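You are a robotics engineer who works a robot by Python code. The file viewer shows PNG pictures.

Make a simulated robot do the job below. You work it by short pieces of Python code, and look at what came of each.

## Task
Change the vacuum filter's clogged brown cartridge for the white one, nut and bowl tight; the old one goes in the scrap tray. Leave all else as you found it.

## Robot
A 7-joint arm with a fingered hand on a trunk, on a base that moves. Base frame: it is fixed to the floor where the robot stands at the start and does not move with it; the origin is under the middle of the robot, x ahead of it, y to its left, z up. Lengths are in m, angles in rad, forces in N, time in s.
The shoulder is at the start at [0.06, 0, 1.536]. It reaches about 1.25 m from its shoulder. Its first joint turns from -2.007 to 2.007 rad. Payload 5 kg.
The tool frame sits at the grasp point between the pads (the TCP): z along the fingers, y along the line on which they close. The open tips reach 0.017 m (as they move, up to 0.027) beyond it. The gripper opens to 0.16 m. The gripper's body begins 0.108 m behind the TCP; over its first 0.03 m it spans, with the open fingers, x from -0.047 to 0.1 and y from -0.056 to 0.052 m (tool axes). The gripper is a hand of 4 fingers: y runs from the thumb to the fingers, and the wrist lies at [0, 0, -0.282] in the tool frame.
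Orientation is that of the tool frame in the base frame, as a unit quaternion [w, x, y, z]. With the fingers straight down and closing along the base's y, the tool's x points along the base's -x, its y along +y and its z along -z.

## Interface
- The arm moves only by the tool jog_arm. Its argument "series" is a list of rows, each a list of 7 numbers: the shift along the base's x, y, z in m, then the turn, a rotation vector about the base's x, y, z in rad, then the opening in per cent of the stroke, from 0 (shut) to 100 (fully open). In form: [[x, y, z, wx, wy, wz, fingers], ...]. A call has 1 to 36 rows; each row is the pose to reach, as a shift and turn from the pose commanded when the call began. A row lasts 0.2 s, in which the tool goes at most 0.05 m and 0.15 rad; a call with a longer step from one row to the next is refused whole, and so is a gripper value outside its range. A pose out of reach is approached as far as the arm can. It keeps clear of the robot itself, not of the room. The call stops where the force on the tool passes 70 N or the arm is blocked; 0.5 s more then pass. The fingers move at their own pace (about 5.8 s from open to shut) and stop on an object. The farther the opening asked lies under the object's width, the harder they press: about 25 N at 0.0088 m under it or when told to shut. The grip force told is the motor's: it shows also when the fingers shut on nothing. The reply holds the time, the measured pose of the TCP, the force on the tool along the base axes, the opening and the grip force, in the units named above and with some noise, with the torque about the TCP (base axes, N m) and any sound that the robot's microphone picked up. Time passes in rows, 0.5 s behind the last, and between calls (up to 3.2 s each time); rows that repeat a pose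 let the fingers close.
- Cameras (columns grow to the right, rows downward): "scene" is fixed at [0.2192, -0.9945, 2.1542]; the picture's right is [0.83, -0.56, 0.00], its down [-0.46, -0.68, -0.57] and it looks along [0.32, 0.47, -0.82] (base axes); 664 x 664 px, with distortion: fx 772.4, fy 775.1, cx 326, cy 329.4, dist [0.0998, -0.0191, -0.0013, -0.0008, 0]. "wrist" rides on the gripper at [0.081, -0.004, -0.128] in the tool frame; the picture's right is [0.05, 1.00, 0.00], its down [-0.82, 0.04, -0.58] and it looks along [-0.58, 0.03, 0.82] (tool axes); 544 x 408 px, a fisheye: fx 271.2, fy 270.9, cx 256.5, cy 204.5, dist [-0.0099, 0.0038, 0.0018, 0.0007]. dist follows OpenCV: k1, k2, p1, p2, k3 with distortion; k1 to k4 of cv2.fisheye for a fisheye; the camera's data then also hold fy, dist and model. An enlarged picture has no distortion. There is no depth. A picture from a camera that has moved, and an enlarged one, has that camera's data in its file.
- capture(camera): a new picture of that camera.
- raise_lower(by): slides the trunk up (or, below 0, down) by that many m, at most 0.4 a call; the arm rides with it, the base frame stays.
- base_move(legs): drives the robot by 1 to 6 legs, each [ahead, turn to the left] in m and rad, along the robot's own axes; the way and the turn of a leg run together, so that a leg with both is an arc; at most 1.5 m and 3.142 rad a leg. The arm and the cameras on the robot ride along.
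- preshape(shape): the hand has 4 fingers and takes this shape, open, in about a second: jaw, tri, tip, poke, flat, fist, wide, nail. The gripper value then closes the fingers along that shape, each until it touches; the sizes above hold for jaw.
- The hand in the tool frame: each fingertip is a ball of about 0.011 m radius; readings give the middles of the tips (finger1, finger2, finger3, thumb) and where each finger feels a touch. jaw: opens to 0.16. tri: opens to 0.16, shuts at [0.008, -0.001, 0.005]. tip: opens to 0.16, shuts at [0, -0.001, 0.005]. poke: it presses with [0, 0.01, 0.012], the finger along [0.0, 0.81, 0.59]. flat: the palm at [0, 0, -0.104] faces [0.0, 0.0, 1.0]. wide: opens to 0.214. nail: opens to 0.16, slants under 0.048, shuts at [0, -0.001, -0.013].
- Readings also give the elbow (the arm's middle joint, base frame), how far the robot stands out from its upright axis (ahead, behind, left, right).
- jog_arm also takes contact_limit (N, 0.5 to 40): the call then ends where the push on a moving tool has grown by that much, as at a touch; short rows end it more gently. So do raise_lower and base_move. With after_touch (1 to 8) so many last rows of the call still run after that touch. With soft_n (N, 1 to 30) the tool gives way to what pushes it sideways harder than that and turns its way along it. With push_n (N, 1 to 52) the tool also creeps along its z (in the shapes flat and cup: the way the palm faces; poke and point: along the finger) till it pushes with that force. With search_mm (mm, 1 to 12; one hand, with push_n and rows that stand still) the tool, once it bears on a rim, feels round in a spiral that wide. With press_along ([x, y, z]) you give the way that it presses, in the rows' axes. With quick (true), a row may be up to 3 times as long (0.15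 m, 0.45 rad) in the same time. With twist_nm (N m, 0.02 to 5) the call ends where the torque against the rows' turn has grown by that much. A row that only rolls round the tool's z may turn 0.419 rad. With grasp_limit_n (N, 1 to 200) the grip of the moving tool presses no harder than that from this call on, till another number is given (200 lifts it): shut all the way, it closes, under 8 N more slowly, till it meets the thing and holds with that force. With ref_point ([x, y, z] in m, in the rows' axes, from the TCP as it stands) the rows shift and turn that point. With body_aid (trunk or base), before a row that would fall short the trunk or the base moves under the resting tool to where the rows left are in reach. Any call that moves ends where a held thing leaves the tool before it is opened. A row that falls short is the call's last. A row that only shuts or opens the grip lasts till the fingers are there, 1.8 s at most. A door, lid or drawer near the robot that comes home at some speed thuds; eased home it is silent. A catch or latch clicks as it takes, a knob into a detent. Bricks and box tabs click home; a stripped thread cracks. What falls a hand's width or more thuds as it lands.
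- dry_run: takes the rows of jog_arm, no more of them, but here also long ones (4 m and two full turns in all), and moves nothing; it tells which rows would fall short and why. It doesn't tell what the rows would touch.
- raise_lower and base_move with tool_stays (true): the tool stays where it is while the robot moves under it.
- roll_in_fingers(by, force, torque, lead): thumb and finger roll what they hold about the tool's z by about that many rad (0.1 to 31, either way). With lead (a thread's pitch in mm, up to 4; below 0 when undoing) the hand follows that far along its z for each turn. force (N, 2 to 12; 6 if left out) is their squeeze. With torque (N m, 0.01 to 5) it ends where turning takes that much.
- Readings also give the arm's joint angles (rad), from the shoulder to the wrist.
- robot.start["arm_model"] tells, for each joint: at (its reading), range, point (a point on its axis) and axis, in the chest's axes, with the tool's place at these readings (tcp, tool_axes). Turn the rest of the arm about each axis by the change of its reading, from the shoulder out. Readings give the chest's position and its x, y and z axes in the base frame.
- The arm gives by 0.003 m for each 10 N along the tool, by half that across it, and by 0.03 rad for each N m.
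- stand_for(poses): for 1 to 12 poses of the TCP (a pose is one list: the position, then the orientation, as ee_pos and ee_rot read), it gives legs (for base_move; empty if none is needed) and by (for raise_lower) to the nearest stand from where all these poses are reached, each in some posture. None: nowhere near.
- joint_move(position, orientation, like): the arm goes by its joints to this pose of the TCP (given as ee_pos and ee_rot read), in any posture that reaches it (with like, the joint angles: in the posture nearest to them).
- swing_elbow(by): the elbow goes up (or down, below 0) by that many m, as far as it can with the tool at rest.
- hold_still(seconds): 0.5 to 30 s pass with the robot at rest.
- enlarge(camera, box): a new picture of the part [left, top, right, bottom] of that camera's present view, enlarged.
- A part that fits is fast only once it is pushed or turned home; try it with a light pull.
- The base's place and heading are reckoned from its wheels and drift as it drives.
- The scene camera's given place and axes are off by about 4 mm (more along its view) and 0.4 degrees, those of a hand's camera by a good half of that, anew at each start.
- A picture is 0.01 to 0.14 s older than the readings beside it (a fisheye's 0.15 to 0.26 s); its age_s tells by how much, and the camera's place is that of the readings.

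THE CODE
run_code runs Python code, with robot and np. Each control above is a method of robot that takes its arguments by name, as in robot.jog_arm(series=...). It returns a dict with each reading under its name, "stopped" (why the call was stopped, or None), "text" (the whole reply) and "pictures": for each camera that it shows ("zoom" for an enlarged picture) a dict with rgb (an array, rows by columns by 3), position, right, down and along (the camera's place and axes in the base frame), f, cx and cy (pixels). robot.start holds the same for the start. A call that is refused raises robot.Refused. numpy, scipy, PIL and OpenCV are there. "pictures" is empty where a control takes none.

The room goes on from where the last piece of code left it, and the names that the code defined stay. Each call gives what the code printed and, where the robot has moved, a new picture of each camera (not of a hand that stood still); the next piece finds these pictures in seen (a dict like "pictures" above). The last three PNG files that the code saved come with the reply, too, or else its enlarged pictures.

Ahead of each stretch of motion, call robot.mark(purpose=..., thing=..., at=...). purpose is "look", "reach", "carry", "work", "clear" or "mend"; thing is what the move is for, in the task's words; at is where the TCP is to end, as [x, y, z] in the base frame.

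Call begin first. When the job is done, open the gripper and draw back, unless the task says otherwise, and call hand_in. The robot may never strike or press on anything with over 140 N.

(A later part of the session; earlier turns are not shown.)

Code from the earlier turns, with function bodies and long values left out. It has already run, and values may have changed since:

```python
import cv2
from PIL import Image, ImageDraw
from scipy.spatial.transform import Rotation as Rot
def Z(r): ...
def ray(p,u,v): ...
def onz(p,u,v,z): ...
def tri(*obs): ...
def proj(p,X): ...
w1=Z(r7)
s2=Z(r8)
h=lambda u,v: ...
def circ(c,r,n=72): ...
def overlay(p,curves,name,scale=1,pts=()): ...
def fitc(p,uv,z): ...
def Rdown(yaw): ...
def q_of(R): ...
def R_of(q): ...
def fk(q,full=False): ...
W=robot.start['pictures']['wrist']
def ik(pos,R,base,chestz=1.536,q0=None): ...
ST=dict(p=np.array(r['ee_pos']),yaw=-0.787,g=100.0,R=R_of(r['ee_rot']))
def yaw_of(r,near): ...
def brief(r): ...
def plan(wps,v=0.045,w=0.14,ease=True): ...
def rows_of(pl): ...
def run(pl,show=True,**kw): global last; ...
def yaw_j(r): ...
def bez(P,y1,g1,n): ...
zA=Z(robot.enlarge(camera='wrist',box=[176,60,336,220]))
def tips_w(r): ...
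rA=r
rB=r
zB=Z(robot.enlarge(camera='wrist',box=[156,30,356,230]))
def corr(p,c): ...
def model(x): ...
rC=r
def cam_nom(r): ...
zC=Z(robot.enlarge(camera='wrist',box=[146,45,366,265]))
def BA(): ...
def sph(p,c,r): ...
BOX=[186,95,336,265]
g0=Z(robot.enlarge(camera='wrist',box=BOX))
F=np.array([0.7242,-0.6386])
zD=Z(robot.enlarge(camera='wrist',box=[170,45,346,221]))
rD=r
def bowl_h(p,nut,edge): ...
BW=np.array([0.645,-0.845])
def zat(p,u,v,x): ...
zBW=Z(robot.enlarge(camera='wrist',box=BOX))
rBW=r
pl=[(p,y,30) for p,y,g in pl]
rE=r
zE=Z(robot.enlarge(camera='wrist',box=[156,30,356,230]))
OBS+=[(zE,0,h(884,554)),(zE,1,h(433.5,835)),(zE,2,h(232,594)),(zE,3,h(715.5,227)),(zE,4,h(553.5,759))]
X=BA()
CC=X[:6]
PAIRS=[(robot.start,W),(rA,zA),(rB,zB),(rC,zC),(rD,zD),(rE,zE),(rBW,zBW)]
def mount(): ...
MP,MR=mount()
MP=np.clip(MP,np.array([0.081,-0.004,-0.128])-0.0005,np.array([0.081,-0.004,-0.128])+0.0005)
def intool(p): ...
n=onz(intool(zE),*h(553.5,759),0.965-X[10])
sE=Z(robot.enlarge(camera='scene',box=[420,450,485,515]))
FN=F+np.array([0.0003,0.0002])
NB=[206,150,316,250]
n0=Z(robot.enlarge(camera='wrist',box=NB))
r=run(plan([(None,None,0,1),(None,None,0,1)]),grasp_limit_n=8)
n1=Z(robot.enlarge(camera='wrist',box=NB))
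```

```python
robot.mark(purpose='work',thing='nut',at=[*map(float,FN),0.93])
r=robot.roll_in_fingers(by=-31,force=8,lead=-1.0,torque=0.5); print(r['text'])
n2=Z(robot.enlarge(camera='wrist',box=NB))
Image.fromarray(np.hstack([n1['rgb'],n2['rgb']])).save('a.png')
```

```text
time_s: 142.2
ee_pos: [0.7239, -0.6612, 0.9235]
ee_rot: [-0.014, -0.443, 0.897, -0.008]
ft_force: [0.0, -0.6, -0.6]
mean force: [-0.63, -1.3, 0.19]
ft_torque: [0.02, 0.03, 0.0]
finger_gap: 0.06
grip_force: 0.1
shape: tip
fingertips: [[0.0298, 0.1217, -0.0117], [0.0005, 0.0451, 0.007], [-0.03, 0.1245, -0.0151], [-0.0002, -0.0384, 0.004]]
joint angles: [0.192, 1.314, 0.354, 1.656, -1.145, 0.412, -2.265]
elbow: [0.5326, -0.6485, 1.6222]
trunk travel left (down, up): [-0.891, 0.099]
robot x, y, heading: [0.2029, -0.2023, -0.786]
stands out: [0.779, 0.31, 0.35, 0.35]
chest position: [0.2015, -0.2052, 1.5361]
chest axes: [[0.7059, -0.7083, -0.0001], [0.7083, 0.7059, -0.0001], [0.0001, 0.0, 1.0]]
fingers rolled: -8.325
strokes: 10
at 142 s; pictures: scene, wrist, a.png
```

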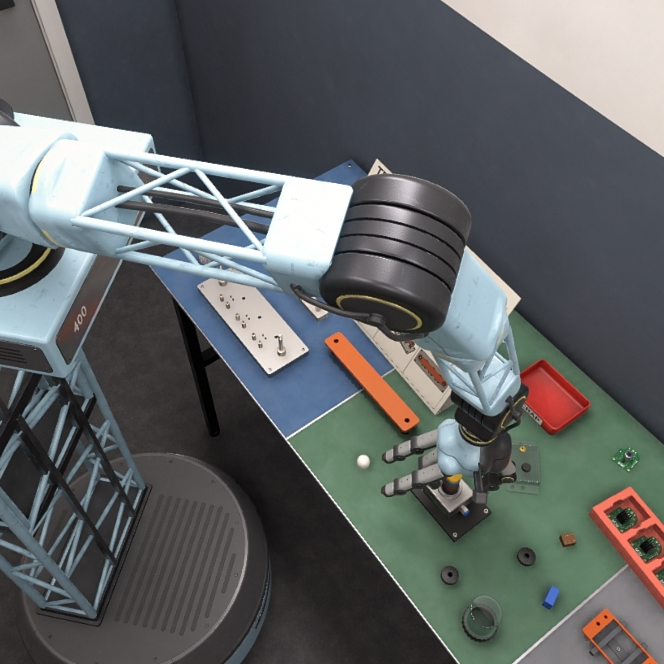

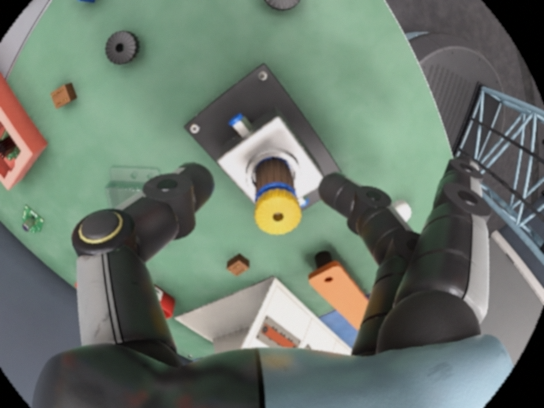

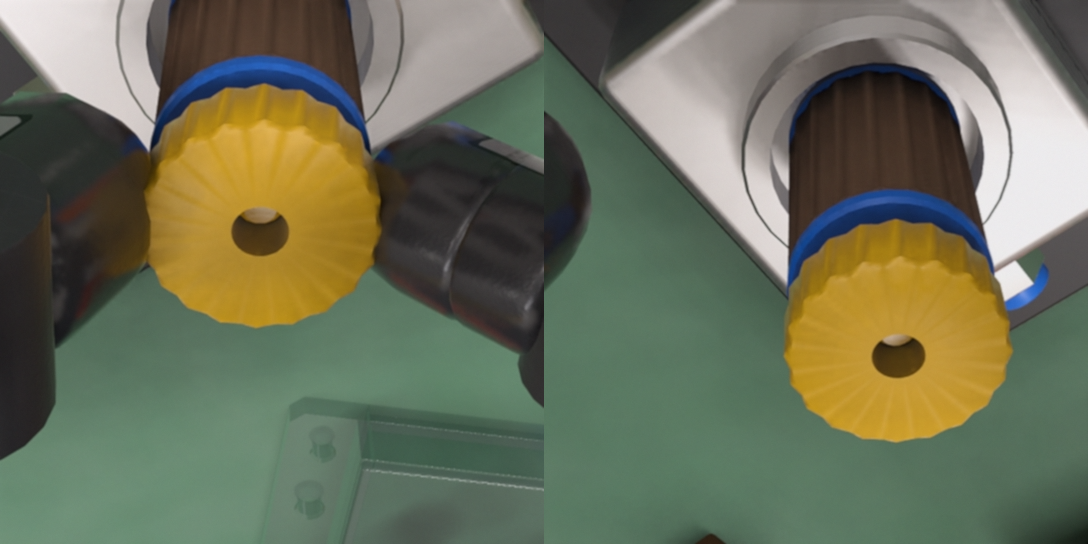

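```python
print({k:v for k,v in r.items() if k not in('text','pictures')})
rR=r
sF=Z(robot.enlarge(camera='scene',box=[420,450,485,515]))
Image.fromarray(np.hstack([sE['rgb'],sF['rgb']])).save('a.png')
zF=Z(robot.enlarge(camera='wrist',box=[166,50,366,250]))
overlay(corr(zF,CC),[circ([*X[6:8],0.9223],0.014),circ([*X[6:8],0.9075],0.014)],'b.png',2,pts=model(X))
```

```text
{'stopped': None, 'time_s': 142.2, 'ee_pos': [0.7239, -0.6612, 0.9235], 'ee_rot': [-0.014, -0.443, 0.897, -0.008], 'ft_force': [0.0, -0.6, -0.6], 'mean force': [-0.63, -1.3, 0.19], 'ft_torque': [0.02, 0.03, 0.0], 'finger_gap': 0.06, 'grip_force': 0.1, 'shape': 'tip', 'fingertips': [[0.0298, 0.1217, -0.0117], [0.0005, 0.0451, 0.007], [-0.03, 0.1245, -0.0151], [-0.0002, -0.0384, 0.004]], 'joint angles': [0.192, 1.314, 0.354, 1.656, -1.145, 0.412, -2.265], 'elbow': [0.5326, -0.6485, 1.6222], 'trunk travel left (down, up)': [-0.891, 0.099], 'robot x, y, heading': [0.2029, -0.2023, -0.786], 'stands out': [0.779, 0.31, 0.35, 0.35], 'chest position': [0.2015, -0.2052, 1.5361], 'chest axes': [[0.7059, -0.7083, -0.0001], [0.7083, 0.7059, -0.0001], [0.0001, 0.0, 1.0]], 'fingers rolled': -8.325, 'strokes': 10}
at 142 s; pictures: a.png, b.png
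```

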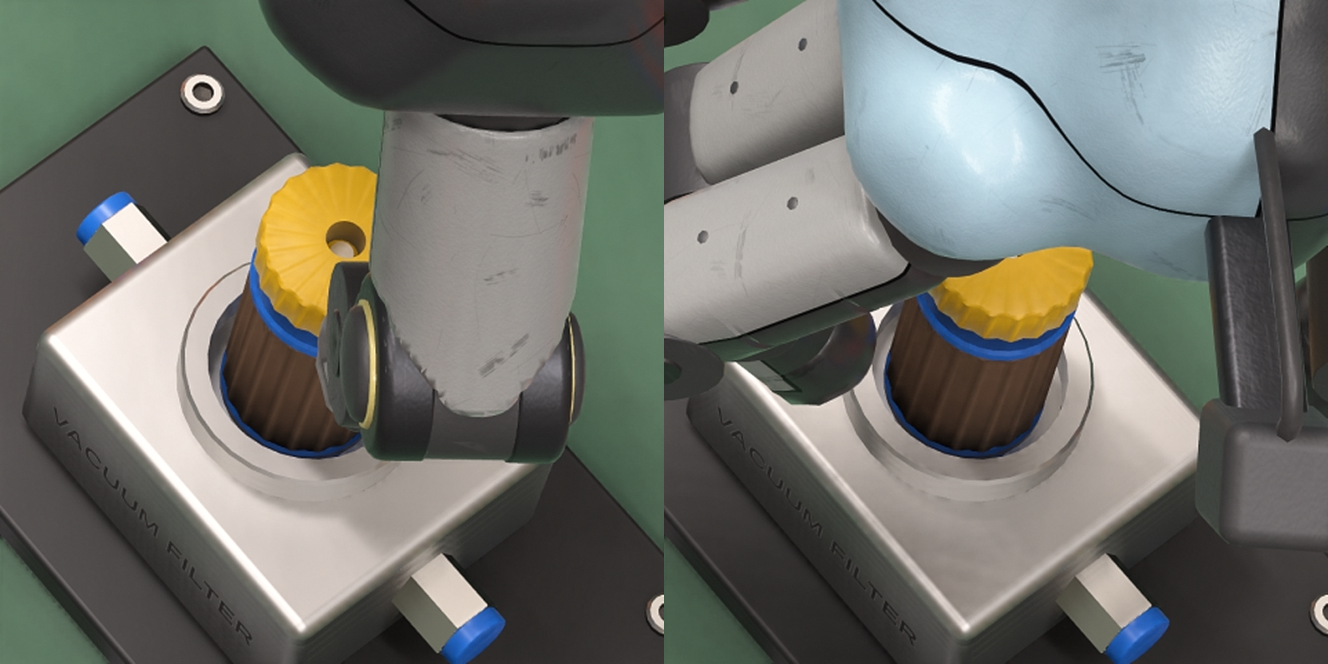

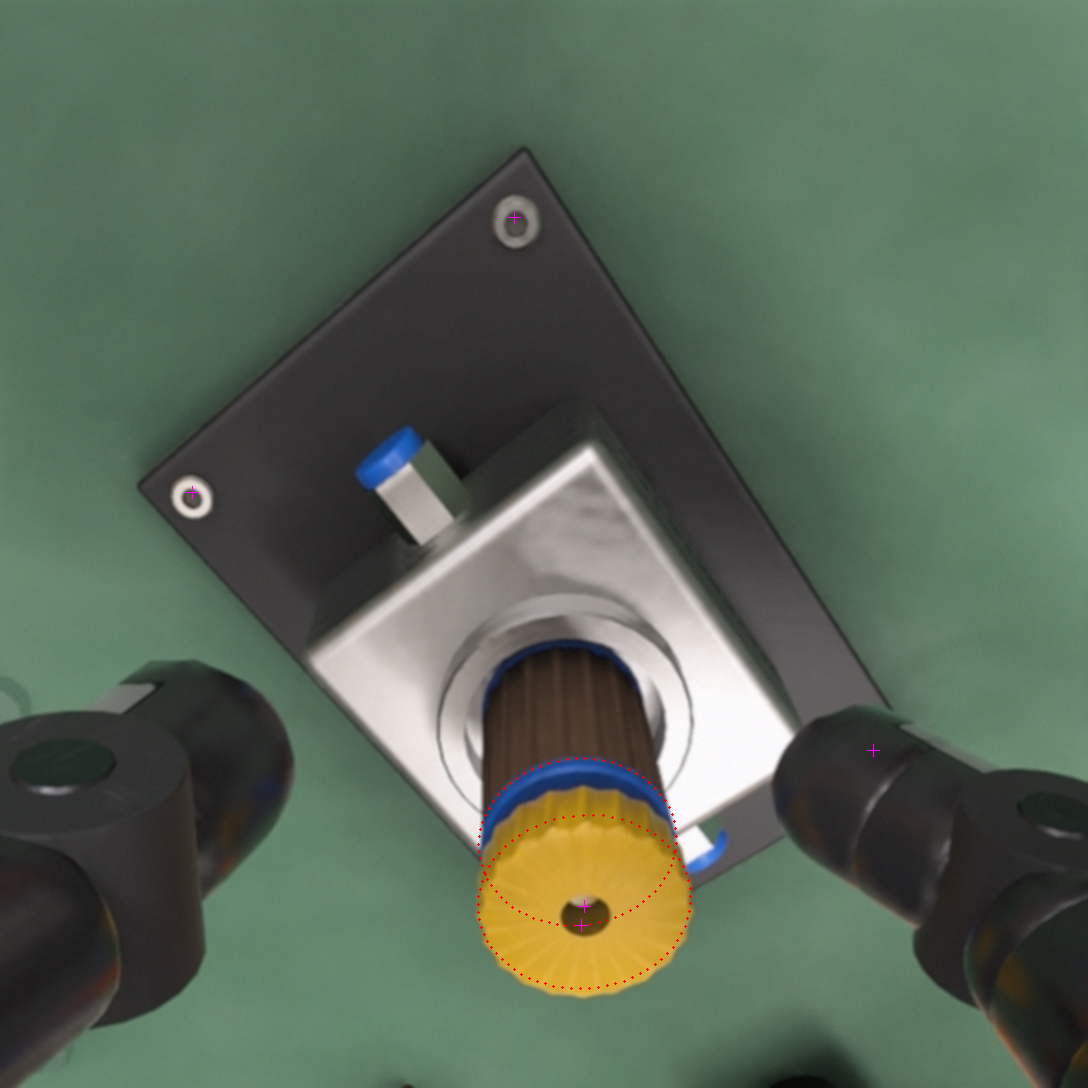

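```python
robot.mark(purpose='mend',thing='nut',at=[*map(float,F),0.924])
F=np.array([0.7243,-0.6390])
Rc=R_of(rR['ee_rot']); p0=np.array(rR['ee_pos']); y1=0.65
rv=(Rdown(y1)*Rc.inv()).as_rotvec(); d=np.array([*F,0.9238])-p0
r=robot.jog_arm(series=[[*map(float,d*s),*map(float,rv*s),g] for s,g in((0.5,37),(1,35))])
ST.update(p=np.array([*F,0.9238]),yaw=y1,g=35.); print(r['ee_pos'],r['ee_rot'],r['ft_force'],r['stopped'])
assert not r['stopped']
m1=Z(robot.enlarge(camera='wrist',box=NB))
robot.mark(purpose='work',thing='nut',at=[*map(float,F),0.93])
r=run(plan([(None,-5.6,25,16)]))
m2=Z(robot.enlarge(camera='wrist',box=NB))
Image.fromarray(np.hstack([m1['rgb'],m2['rgb']])).save('a.png')
```

```text
[0.7249, -0.6387, 0.9239] [-0.001, -0.32, 0.947, -0.001] [0.5, -0.2, -0.3] None
time_s: 147.1
ee_pos: [0.7245, -0.6385, 0.9244]
ee_rot: [0.0, -0.334, 0.942, 0.002]
ft_force: [-0.1, 0.3, -0.4]
ft_torque: [0.01, 0.02, 0.01]
finger_gap: 0.0382
grip_force: 0.1
shape: tip
fingertips: [[0.03, 0.1251, -0.0146], [0.0004, 0.0306, 0.0067], [-0.0297, 0.1247, -0.0148], [0.0004, -0.033, 0.0045]]
joint angles: [-0.52, 1.365, -0.52, 1.691, 1.365, 0.522, 2.311]
joints allow a turn about the tool's z of: [0.698, -6.283]
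stopped: None | cmd [ 0.7243 -0.639   0.9238] -5.6 meas yaw -5.602
at 147 s; pictures: scene, wrist, a.png
```

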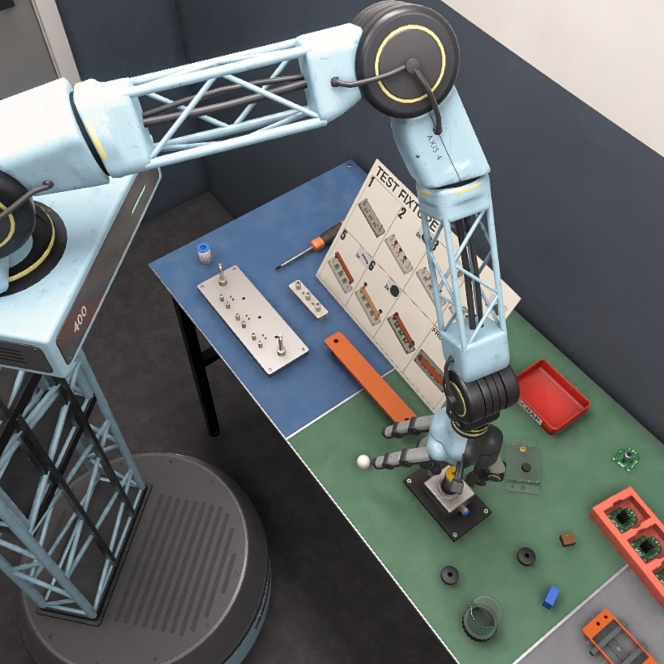

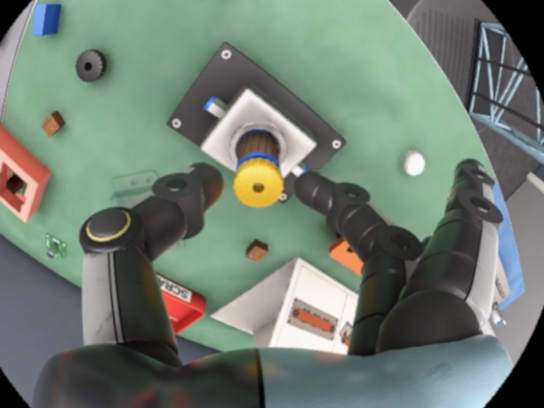

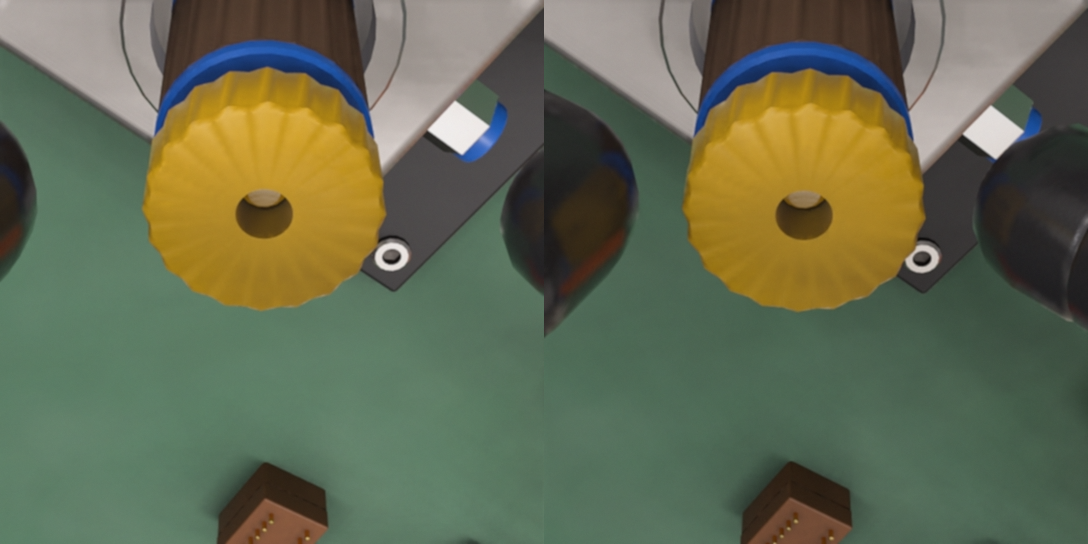

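```python
def nut_c(p):
    hsv=cv2.cvtColor(p['rgb'],cv2.COLOR_RGB2HSV); m=((hsv[...,0]>15)&(hsv[...,0]<30)&(hsv[...,1]>140)&(hsv[...,2]>140)).astype(np.uint8)
    n,lab,st,_=cv2.connectedComponentsWithStats(m); k=1+np.argmax(st[1:,4]); m=(lab==k).astype(np.uint8)
    cs,hi=cv2.findContours(m,cv2.RETR_CCOMP,cv2.CHAIN_APPROX_NONE); inner=[c for c,hh in zip(cs,hi[0]) if hh[3]>=0]; c=max(inner,key=cv2.contourArea)
    return cv2.fitEllipse(cv2.convexHull(c)), st[k]
for nm,p,z in (('n0',n0,0.9228),('n1',n1,0.9226),('m1',m1,0.9239),('m2',m2,0.9241)):
    e,s=nut_c(p); print(nm,np.round(e[0],1),np.round(e[1],1),s,onz(intool(p),*e[0],z-0.9223))
print(onz(intool(m2),260,215,0.0018),onz(intool(n1),260,231,0.0003))
```

```text
n0 [259.6 237. ] [50.4 59.3] [  139    91   238   242 41130] [-0.0011  0.0002  0.0005]
n1 [259.8 231.3] [50.7 59.5] [  149    85   226   243 40948] [-0.0002  0.0001  0.0003]
m1 [263.7 213.6] [51.  58.9] [  143    68   242   242 41873] [0.0015 0.0005 0.0016]
m2 [259.6 215.2] [51.2 59.6] [  141    70   238   241 39792] [0.0011 0.     0.0018]
[0.0012 0.0001 0.0018] [-0.0001  0.0002  0.0003]
at 147 s; pictures: none, as the robot has not moved
```

```python
ST['p']=ST['p']+np.array([0.0008,0.0006,0.0002])
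r=run(plan([([*F,0.9226],None,22,1),(None,None,0,1),(None,None,0,1)]),grasp_limit_n=20)
k0=Z(robot.enlarge(camera='wrist',box=NB))
assert r['grip_force']>15
r=run(plan([(None,-5.2,0,4),(None,None,0,2)]),twist_nm=1.0)
k1=Z(robot.enlarge(camera='wrist',box=NB))
Image.fromarray(np.hstack([k0['rgb'],k1['rgb']])).save('a.png')
```

```text
time_s: 149.1
ee_pos: [0.7228, -0.6393, 0.9208]
ee_rot: [0.0, -0.34, 0.941, 0.001]
ft_force: [1.9, -0.3, 0.9]
mean force: [0.6, -0.71, -0.09]
ft_torque: [-0.04, 0.02, 0.09]
finger_gap: 0.025
grip_force: 19.9
shape: tip
fingertips: [[0.0299, 0.105, 0.0007], [-0.0002, 0.0209, 0.0056], [-0.0298, 0.1038, 0.0014], [0.0005, -0.0243, 0.0029]]
touch: [-, [-0.001, 0.0131, 0.0049], -, [0.0006, -0.0134, 0.0027]]
joint angles: [-0.517, 1.368, -0.517, 1.688, 1.365, 0.52, 2.302]
joints allow a turn about the tool's z of: [0.698, -6.283]
stopped: None | cmd [ 0.7243 -0.639   0.9226] -5.6 meas yaw -5.59

time_s: 150.4
ee_pos: [0.7224, -0.6395, 0.922]
ee_rot: [0.001, -0.514, 0.858, -0.002]
ft_force: [0.6, -0.9, -0.9]
mean force: [0.76, -1.21, -0.02]
ft_torque: [0.02, 0.03, -0.16]
finger_gap: 0.0242
grip_force: 20.2
shape: tip
fingertips: [[0.0304, 0.0983, 0.0028], [0.0, 0.0202, 0.0045], [-0.0297, 0.1, 0.0028], [0.0002, -0.0243, 0.0034]]
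touch: [-, [0.0001, 0.013, 0.0053], -, [-0.0004, -0.0141, 0.0039]]
joint angles: [-0.482, 1.347, -0.471, 1.693, 1.33, 0.473, 1.915]
joints allow a turn about the tool's z of: [1.047, -6.283]
stopped: None | cmd [ 0.7243 -0.639   0.9226] -5.2 meas yaw -5.204
at 150 s; pictures: scene, wrist, a.png
```

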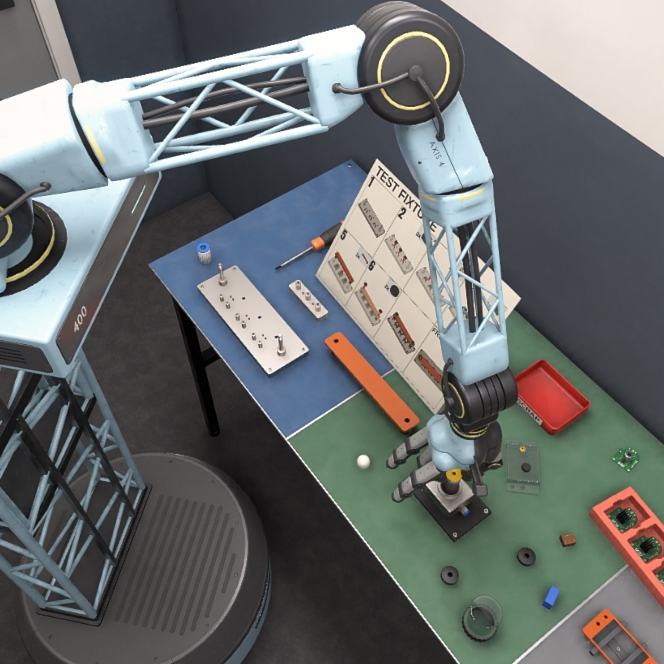

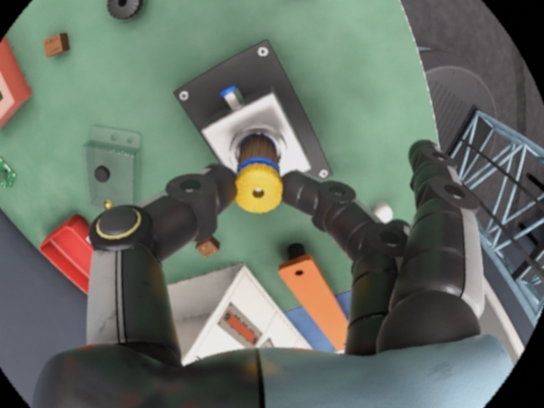

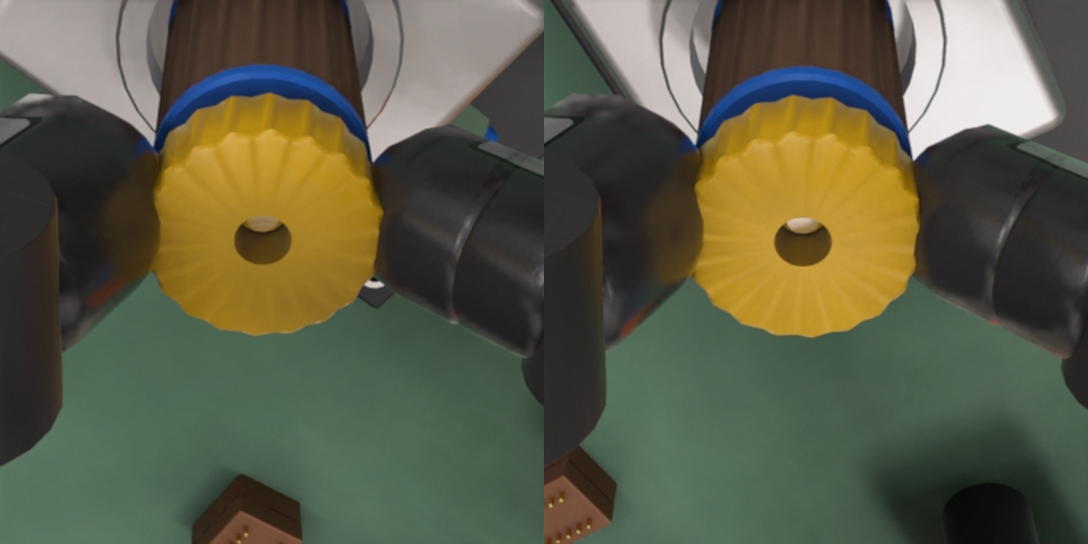

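```python
sG=Z(robot.enlarge(camera='scene',box=[420,450,485,515]))
cr=lambda p:np.array(Image.fromarray(p['rgb'][150:370,235:455]).resize((440,440),Image.LANCZOS))
Image.fromarray(np.hstack([cr(s2),cr(sF),cr(sG)])).save('a.png')
def ribs(p,zt=0.0003,arc=(110,250)):
    q=intool(p); e,_=nut_c(p); c=onz(q,*e[0],zt)
    th=np.radians(np.arange(arc[0],arc[1],0.5)); rr=np.arange(0.012,0.016,0.0001)
    im=p['rgb'].astype(np.float32); yel=np.clip((im[...,0]-im[...,2]-20)/100,0,1)
    P=np.array([[c[0]+r_*np.cos(t),c[1]+r_*np.sin(t),zt] for t in th for r_ in rr]); uv=proj(q,P).astype(np.float32)
    prof=cv2.remap(yel,uv[:,0].reshape(len(th),-1),uv[:,1].reshape(len(th),-1),cv2.INTER_LINEAR).sum(1)
    prof-=np.polyval(np.polyfit(th,prof,4),th); wv=np.hanning(len(th))
    amp={n:(prof*wv*np.exp(1j*n*th)).sum() for n in range(16,30)}; n=max(amp,key=lambda k:abs(amp[k]))
    return n,np.angle(amp[22])/22
for nm,p in (('n0 -0.6',n0),('n1 -0.6',n1),('m1 0.65',m1),('m2 -5.6',m2),('k0 -5.59',k0),('k1 -5.204',k1)):
    n,ph=ribs(p); y=float(nm.split()[1]); print(nm,n,round(ph,3),'world phase',round((y-ph)%(2*np.pi/22),3))
```

```text
n0 -0.6 20 -0.02 world phase 0.277
n1 -0.6 20 -0.021 world phase 0.278
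m1 0.65 19 -0.023 world phase 0.101
m2 -5.6 20 0.001 world phase 0.111
k0 -5.59 20 0.012 world phase 0.11
k1 -5.204 20 -0.131 world phase 0.068
at 150 s; pictures: a.png
```

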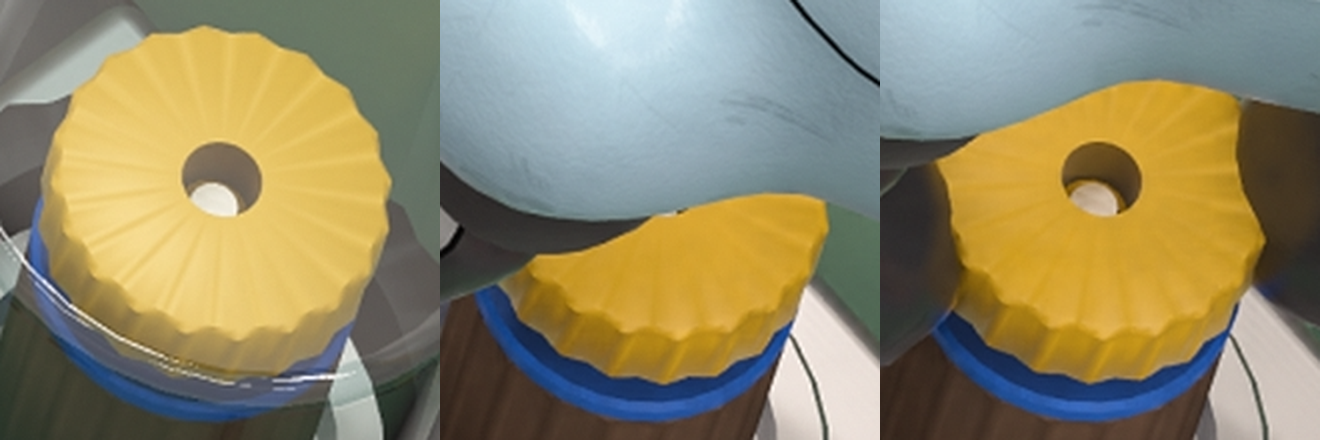

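```python
def polar(p,q,c,zt):
    th=np.radians(np.arange(0,360,0.3)); rr=np.arange(0.008,0.018,0.00006)
    T,Rr=np.meshgrid(th,rr); P=np.stack([c[0]+Rr*np.cos(T),c[1]+Rr*np.sin(T),np.full_like(T,zt)],-1).reshape(-1,3); uv=proj(q,P).astype(np.float32)
    return cv2.remap(p['rgb'],uv[:,0].reshape(T.shape),uv[:,1].reshape(T.shape),cv2.INTER_CUBIC)
c=onz(s2,346,240,0.9265)
rows=[polar(p,p,c,0.9265) for p in (s2,sE,sF,sG)]
for p in (k0,k1):
    q=intool(p); rows.append(polar(p,q,onz(q,*nut_c(p)[0][0],0.0),0.0))
Image.fromarray(np.vstack(rows)).save('a.png')
```

```text
at 150 s; pictures: a.png
```

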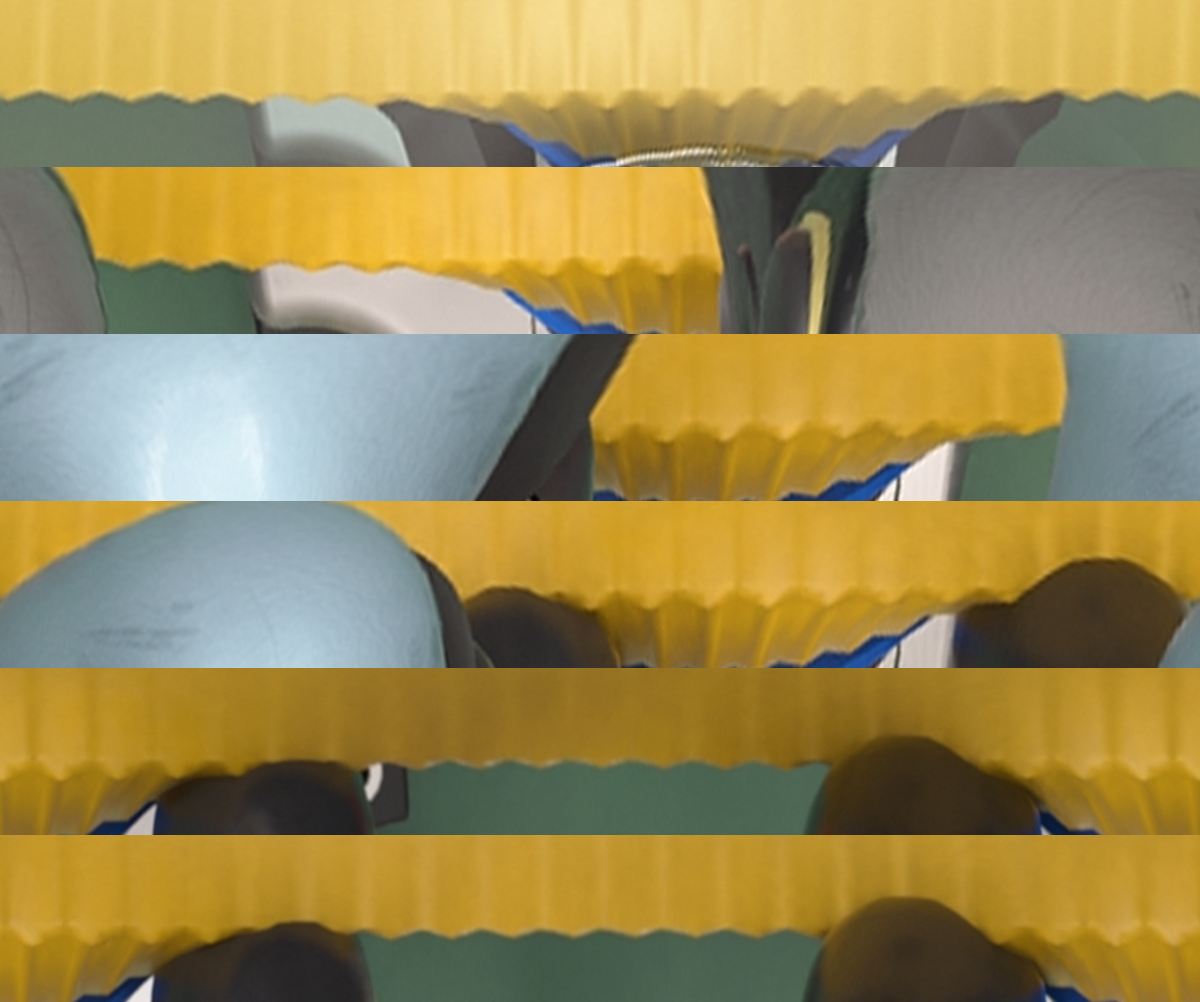

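```python
ST['p']=np.array([0.7232,-0.6394,0.9222]); F=np.array([0.7241,-0.6391])
r=run(plan([([0.7236,-0.6392,0.9224],-4.8,0,3),([*F,0.9240],1.4,0,16),(None,None,0,2)]),twist_nm=1.0)
k2=Z(robot.enlarge(camera='wrist',box=NB)); sH=Z(robot.enlarge(camera='scene',box=[420,450,485,515]))
Image.fromarray(np.hstack([k1['rgb'],k2['rgb']])).save('a.png')
Image.fromarray(np.hstack([cr(sG),cr(sH)])).save('b.png')
```

```text
time_s: 154.8
ee_pos: [0.723, -0.6396, 0.9231]
ee_rot: [-0.002, -0.645, 0.764, 0.001]
ft_force: [-1.2, -2.0, -1.3]
mean force: [-1.47, -2.57, 0.07]
ft_torque: [0.01, 0.04, -0.05]
finger_gap: 0.0242
grip_force: 19.8
shape: tip
fingertips: [[0.0304, 0.0983, 0.0028], [0.0001, 0.0203, 0.0047], [-0.0297, 0.1, 0.0028], [-0.0006, -0.0233, 0.0041]]
touch: [-, [-0.0004, 0.0131, 0.0056], -, [-0.0001, -0.0147, 0.0047]]
joint angles: [0.22, 1.321, 0.4, 1.689, -1.211, 0.419, -2.697]
joints allow a turn about the tool's z of: [6.283, -0.349]
stopped: None | cmd [ 0.7241 -0.6391  0.924 ] 1.4 meas yaw 1.402
at 155 s; pictures: scene, wrist, a.png, b.png
```

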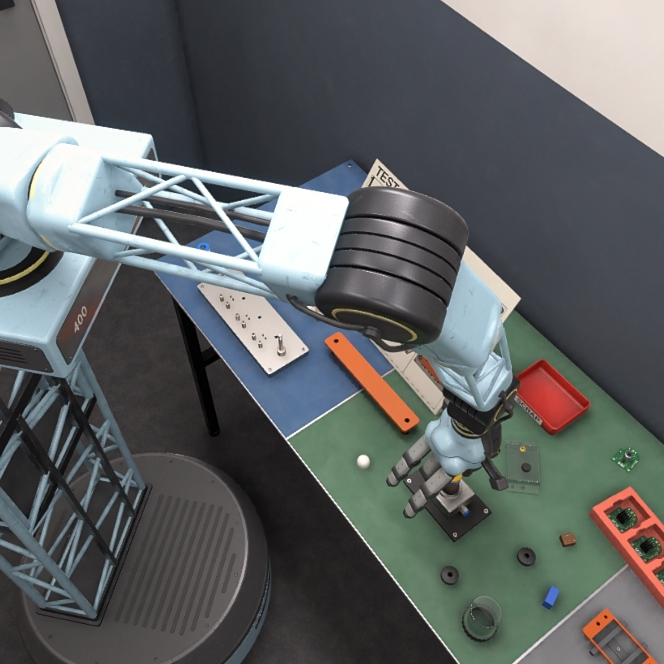

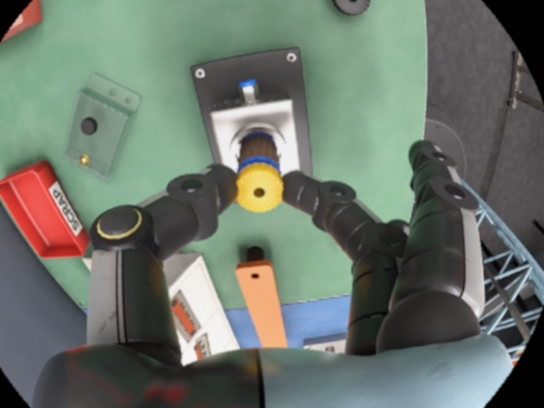

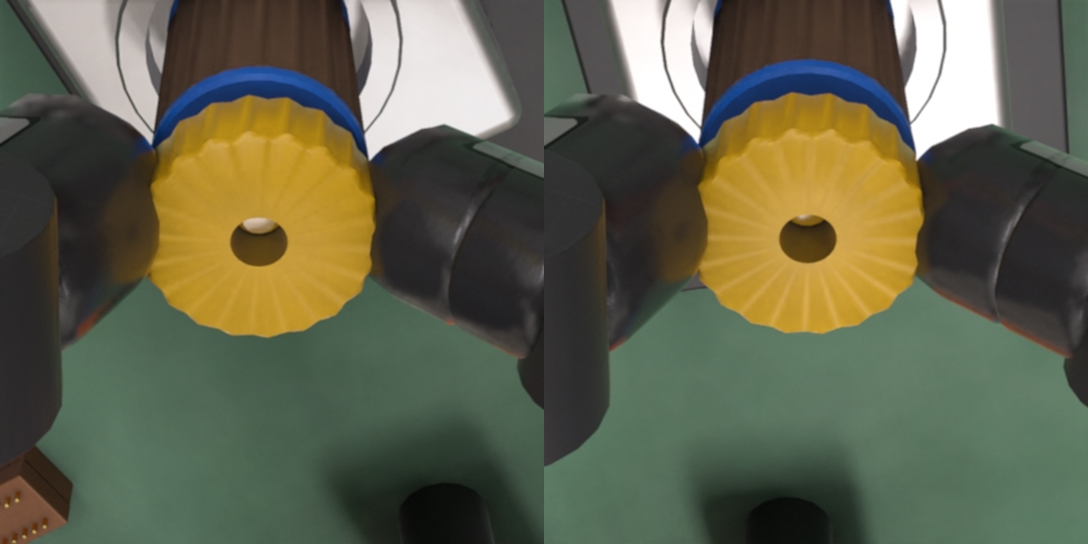

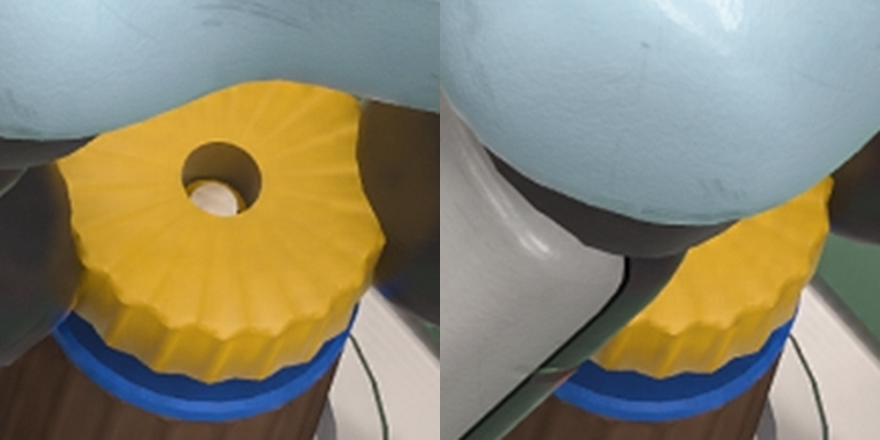

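```python
F=np.array([0.7238,-0.6393]); zn=0.9238
def nut_stroke():
    global zn,r
    r=run(plan([([*F,zn],None,0,1),(None,None,24,1)]),show=False)
    assert r['finger_gap']>0.033,r['finger_gap']
    r=run(plan([(None,-5.5,23,17),(None,None,0,1)]),grasp_limit_n=14,show=False)
    a=Z(robot.enlarge(camera='wrist',box=NB)); print('grip',r['grip_force'],r['finger_gap'],r['ee_pos'],r['ft_force'],np.round(nut_c(a)[0][0],1))
    assert r['grip_force']>9 and r['finger_gap']>0.02
    zn+=0.0011
    r=run(plan([([*F,zn+0.0003],1.0,0,16),([*F,zn+0.0018],1.4,0,1),(None,None,0,2)]),twist_nm=0.6,show=False)
    b=Z(robot.enlarge(camera='wrist',box=NB)); print('end',r['ee_pos'],r.get('mean force'),r['ft_torque'],r['stopped'],np.round(nut_c(b)[0][0],1))
    return a,b
for i in range(3):
    a,b=nut_stroke()
    if r['stopped'] or r['mean force'][2]>-1.5: break
brief(r)
Image.fromarray(np.hstack([a['rgb'],b['rgb']])).save('a.png')
```

```text
grip 13.5 0.0223 [0.7233, -0.6384, 0.924] [0.6, 0.0, -0.6] [260.2 231.2]
end [0.7234, -0.6391, 0.9253] [0.85, 1.16, -4.11] [-0.02, 0.04, -0.03] None [261.5 230. ]
grip 14.2 0.024 [0.725, -0.6387, 0.9239] [0.7, -0.1, 0.5] [260.9 232.9]
end [0.723, -0.6386, 0.9257] [-0.26, 1.46, -4.78] [-0.03, 0.05, -0.03] None [260.5 232. ]
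grip 14.1 0.0254 [0.7228, -0.6388, 0.9249] [-0.7, -0.4, -0.5] [260.4 240. ]
end [0.7236, -0.6407, 0.9287] [-0.13, -0.55, 0.08] [0.01, -0.04, 0.0] None [263.1 237.5]
time_s: 189.8
ee_pos: [0.7236, -0.6407, 0.9287]
ee_rot: [0.0, -0.646, 0.763, 0.001]
ft_force: [0.3, 0.9, 0.3]
mean force: [-0.13, -0.55, 0.08]
ft_torque: [0.01, -0.04, 0.0]
finger_gap: 0.024
grip_force: 14.5
shape: tip
fingertips: [[0.03, 0.098, 0.0029], [0.0004, 0.0211, 0.0061], [-0.0303, 0.0939, 0.0045], [0.0005, -0.0242, 0.0043]]
touch: [-, [-0.0009, 0.0136, 0.0057], -, [0.0006, -0.0135, 0.0042]]
joint angles: [0.272, 1.332, 0.464, 1.696, -1.288, 0.473, -2.66]
joints allow a turn about the tool's z of: [6.283, -0.349]
stopped: None | cmd [ 0.7238 -0.6393  0.9289] 1.4 meas yaw 1.405
at 190 s; pictures: scene, wrist, a.png
```

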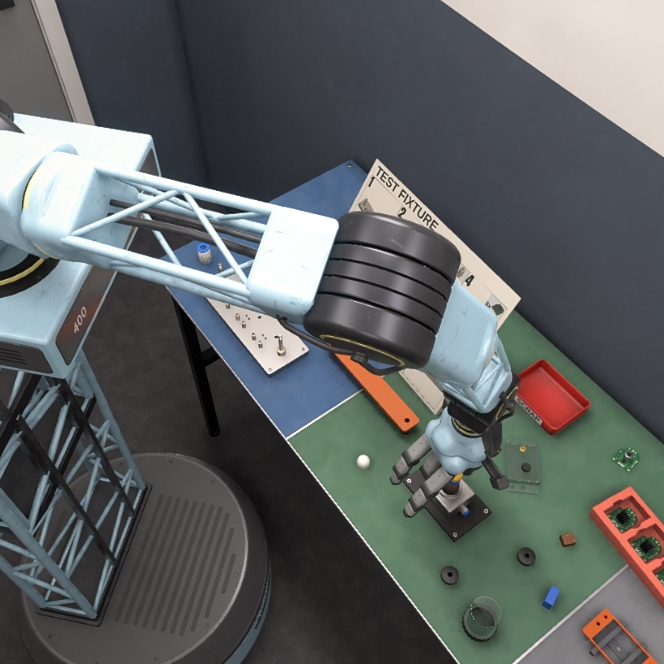

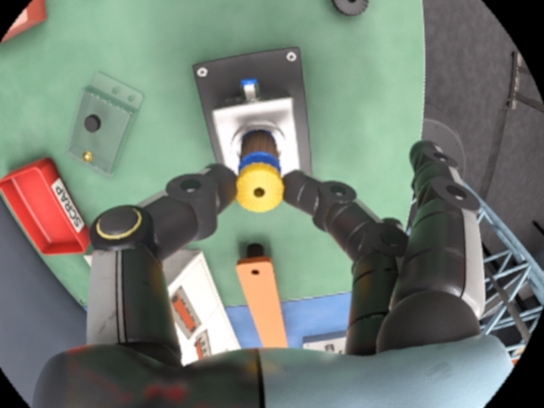

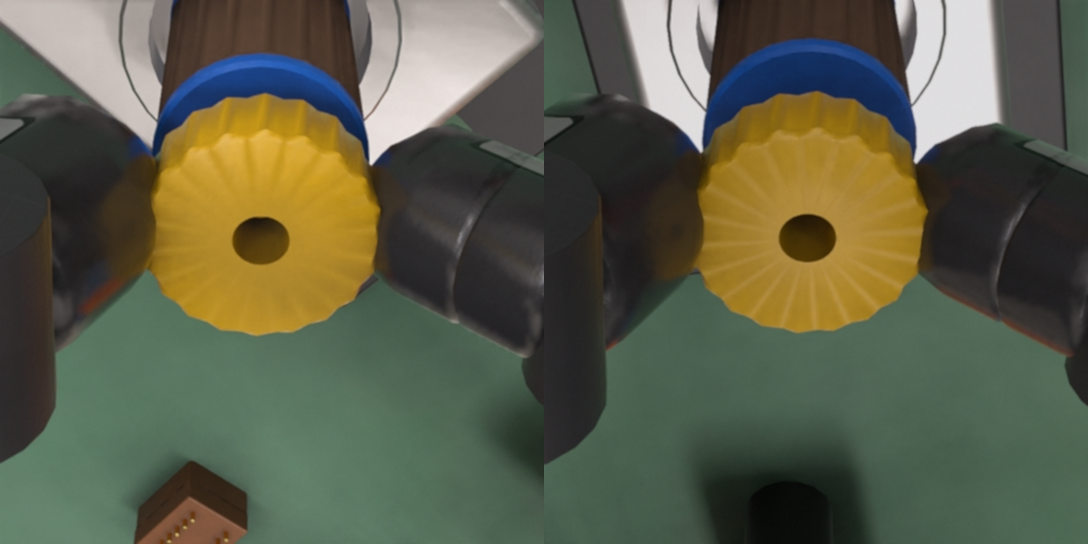

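```python
NS=np.array([0.608,-0.63]); nfree=b
robot.mark(purpose='carry',thing='nut',at=[*map(float,NS),0.835])
r=run(plan([([*F,0.935],None,0,1)]),contact_limit=4,show=False); print(r['ee_pos'],r['ft_force'],r['stopped'],r['grip_force'])
assert not r['stopped'] and r['ft_force'][2]>-3
r=run(plan([([*F,0.95],1.35,0,1)])+[(np.array(p),y,0) for p,y in (([0.71,-0.638,0.958],1.3),([0.675,-0.635,0.955],1.25),([0.635,-0.632,0.94],1.2),([0.612,-0.63,0.91],1.2),([*NS,0.87],1.2),([*NS,0.845],1.2))])
a=Z(robot.enlarge(camera='wrist',box=NB)); sI=Z(robot.enlarge(camera='scene',box=[420,450,485,515]))
Image.fromarray(np.hstack([nfree['rgb'],a['rgb']])).save('a.png'); Image.fromarray(sI['rgb']).save('b.png')
```

```text
[0.7244, -0.6382, 0.9336] [0.0, 0.2, 0.6] None 14.0
time_s: 192.3
ee_pos: [0.6073, -0.6297, 0.8449]
ee_rot: [0.0, -0.566, 0.825, 0.001]
ft_force: [0.7, -0.7, 0.6]
ft_torque: [0.0, -0.02, 0.01]
finger_gap: 0.024
grip_force: 13.9
shape: tip
fingertips: [[0.03, 0.098, 0.0029], [0.0004, 0.0211, 0.0061], [-0.0303, 0.0939, 0.0045], [0.0005, -0.0242, 0.0043]]
touch: [-, [-0.0012, 0.0131, 0.0057], -, [0.0018, -0.0137, 0.0043]]
joint angles: [0.216, 1.396, 0.202, 1.792, -1.78, 0.204, -1.957]
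joints allow a turn about the tool's z of: [4.363, -2.269]
stopped: None | cmd [ 0.608 -0.63   0.845] 1.2 meas yaw 1.203
at 192 s; pictures: scene, wrist, a.png, b.png
```

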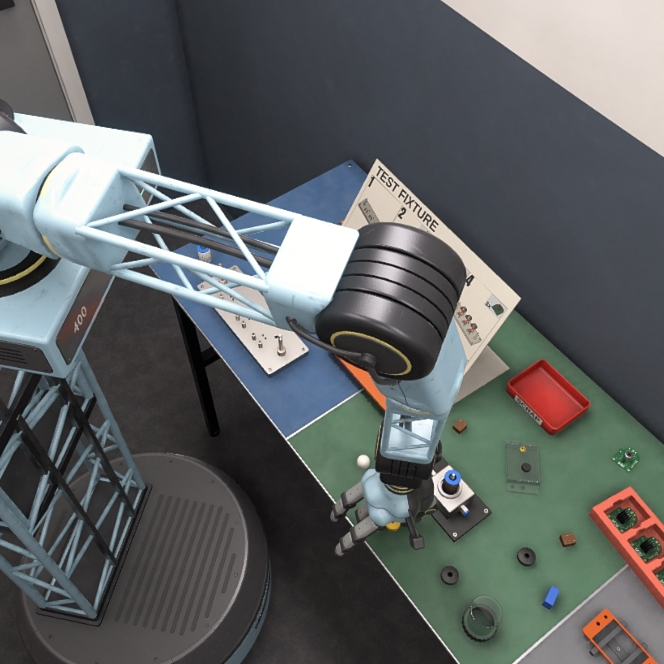

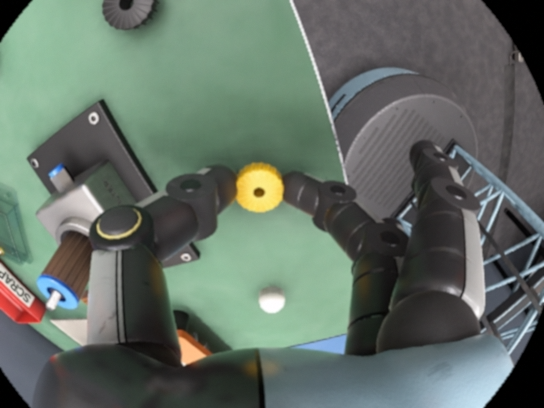

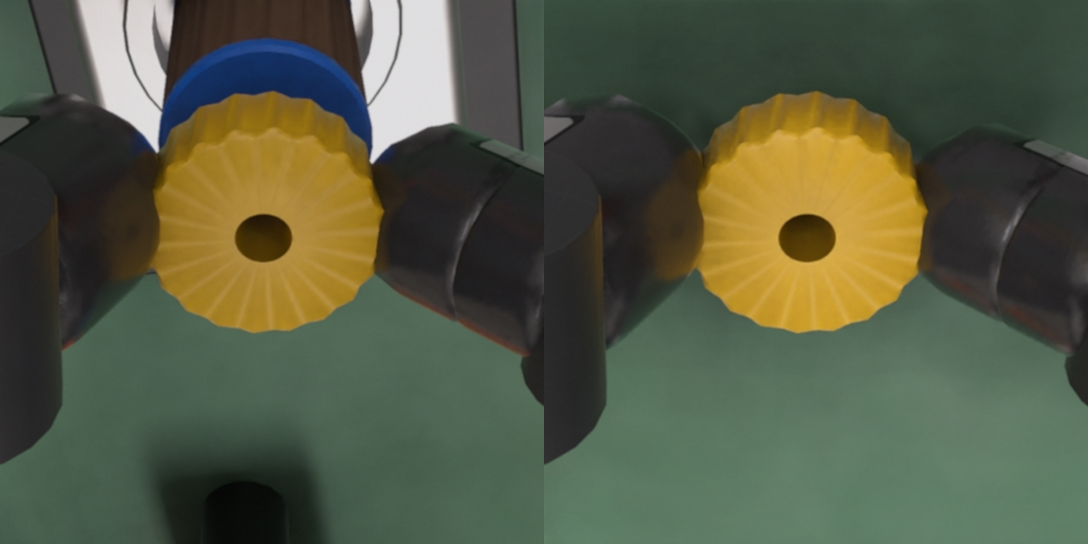

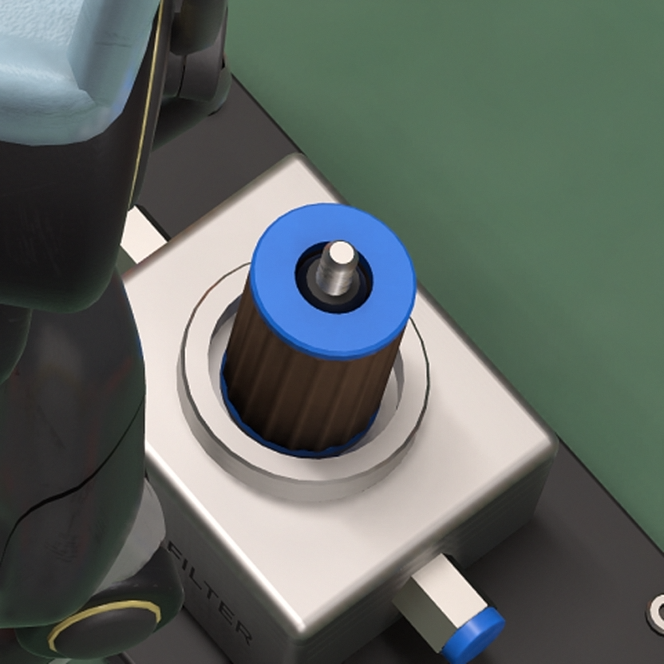

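```python
zR=Z(robot.enlarge(camera='wrist',box=[20,210,130,320]))
r=run(plan([([*NS,0.829],None,0,8)]),contact_limit=3,grasp_limit_n=5)
ST['p']=np.array([*NS,r['ee_pos'][2]]); zNS=r['ee_pos'][2]
a=Z(robot.enlarge(camera='wrist',box=NB))
assert r['stopped'] and zNS<0.839
robot.mark(purpose='clear',thing='nut',at=[*map(float,NS),0.88])
r=run(plan([(None,None,19,1),(None,None,26,1)]))
nset=Z(robot.enlarge(camera='wrist',box=NB)); rNS=r
Image.fromarray(np.hstack([a['rgb'],nset['rgb']])).save('a.png'); Image.fromarray(zR['rgb']).save('b.png')
```

```text
time_s: 193.8
ee_pos: [0.6074, -0.6294, 0.8384]
ee_rot: [0.0, -0.566, 0.825, 0.001]
ft_force: [0.4, 0.1, 0.5]
ft_torque: [-0.01, 0.0, -0.01]
finger_gap: 0.024
grip_force: 5.5
shape: tip
fingertips: [[0.0298, 0.0971, 0.0027], [0.0001, 0.022, 0.0059], [-0.0304, 0.0978, 0.0032], [0.0005, -0.0242, 0.0043]]
touch: [-, [-0.0012, 0.0152, 0.0076], -, [0.0003, -0.0135, 0.0044]]
joint angles: [0.216, 1.41, 0.204, 1.782, -1.792, 0.208, -1.948]
joints allow a turn about the tool's z of: [4.189, -2.269]
stopped in row 5: the force on the tool changed by as much as was asked; the commanded pose now lies on the row's line, as far along as the tool got
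stopped: stopped in row 5: the force on the tool changed by as much as was asked; the commanded pose now lies on the row's line, as far along as the tool got | cmd [ 0.6074 -0.6294  0.8384] 1.203 meas yaw 1.203

time_s: 196.0
ee_pos: [0.6075, -0.6296, 0.8383]
ee_rot: [0.0, -0.566, 0.825, 0.001]
ft_force: [0.1, 1.1, 0.4]
mean force: [0.12, -0.02, 0.75]
ft_torque: [0.0, -0.01, -0.03]
finger_gap: 0.0403
grip_force: 0.1
shape: tip
fingertips: [[0.0301, 0.1242, -0.0134], [-0.0006, 0.0296, 0.0062], [-0.0299, 0.1239, -0.0136], [-0.0007, -0.0332, 0.0042]]
touch: [-, -, -, [-0.0013, -0.0357, 0.0185]]
joint angles: [0.218, 1.41, 0.204, 1.782, -1.796, 0.208, -1.946]
joints allow a turn about the tool's z of: [4.189, -2.269]
stopped: None | cmd [ 0.608  -0.63    0.8384] 1.203 meas yaw 1.203
at 196 s; pictures: scene, wrist, a.png, b.png
```

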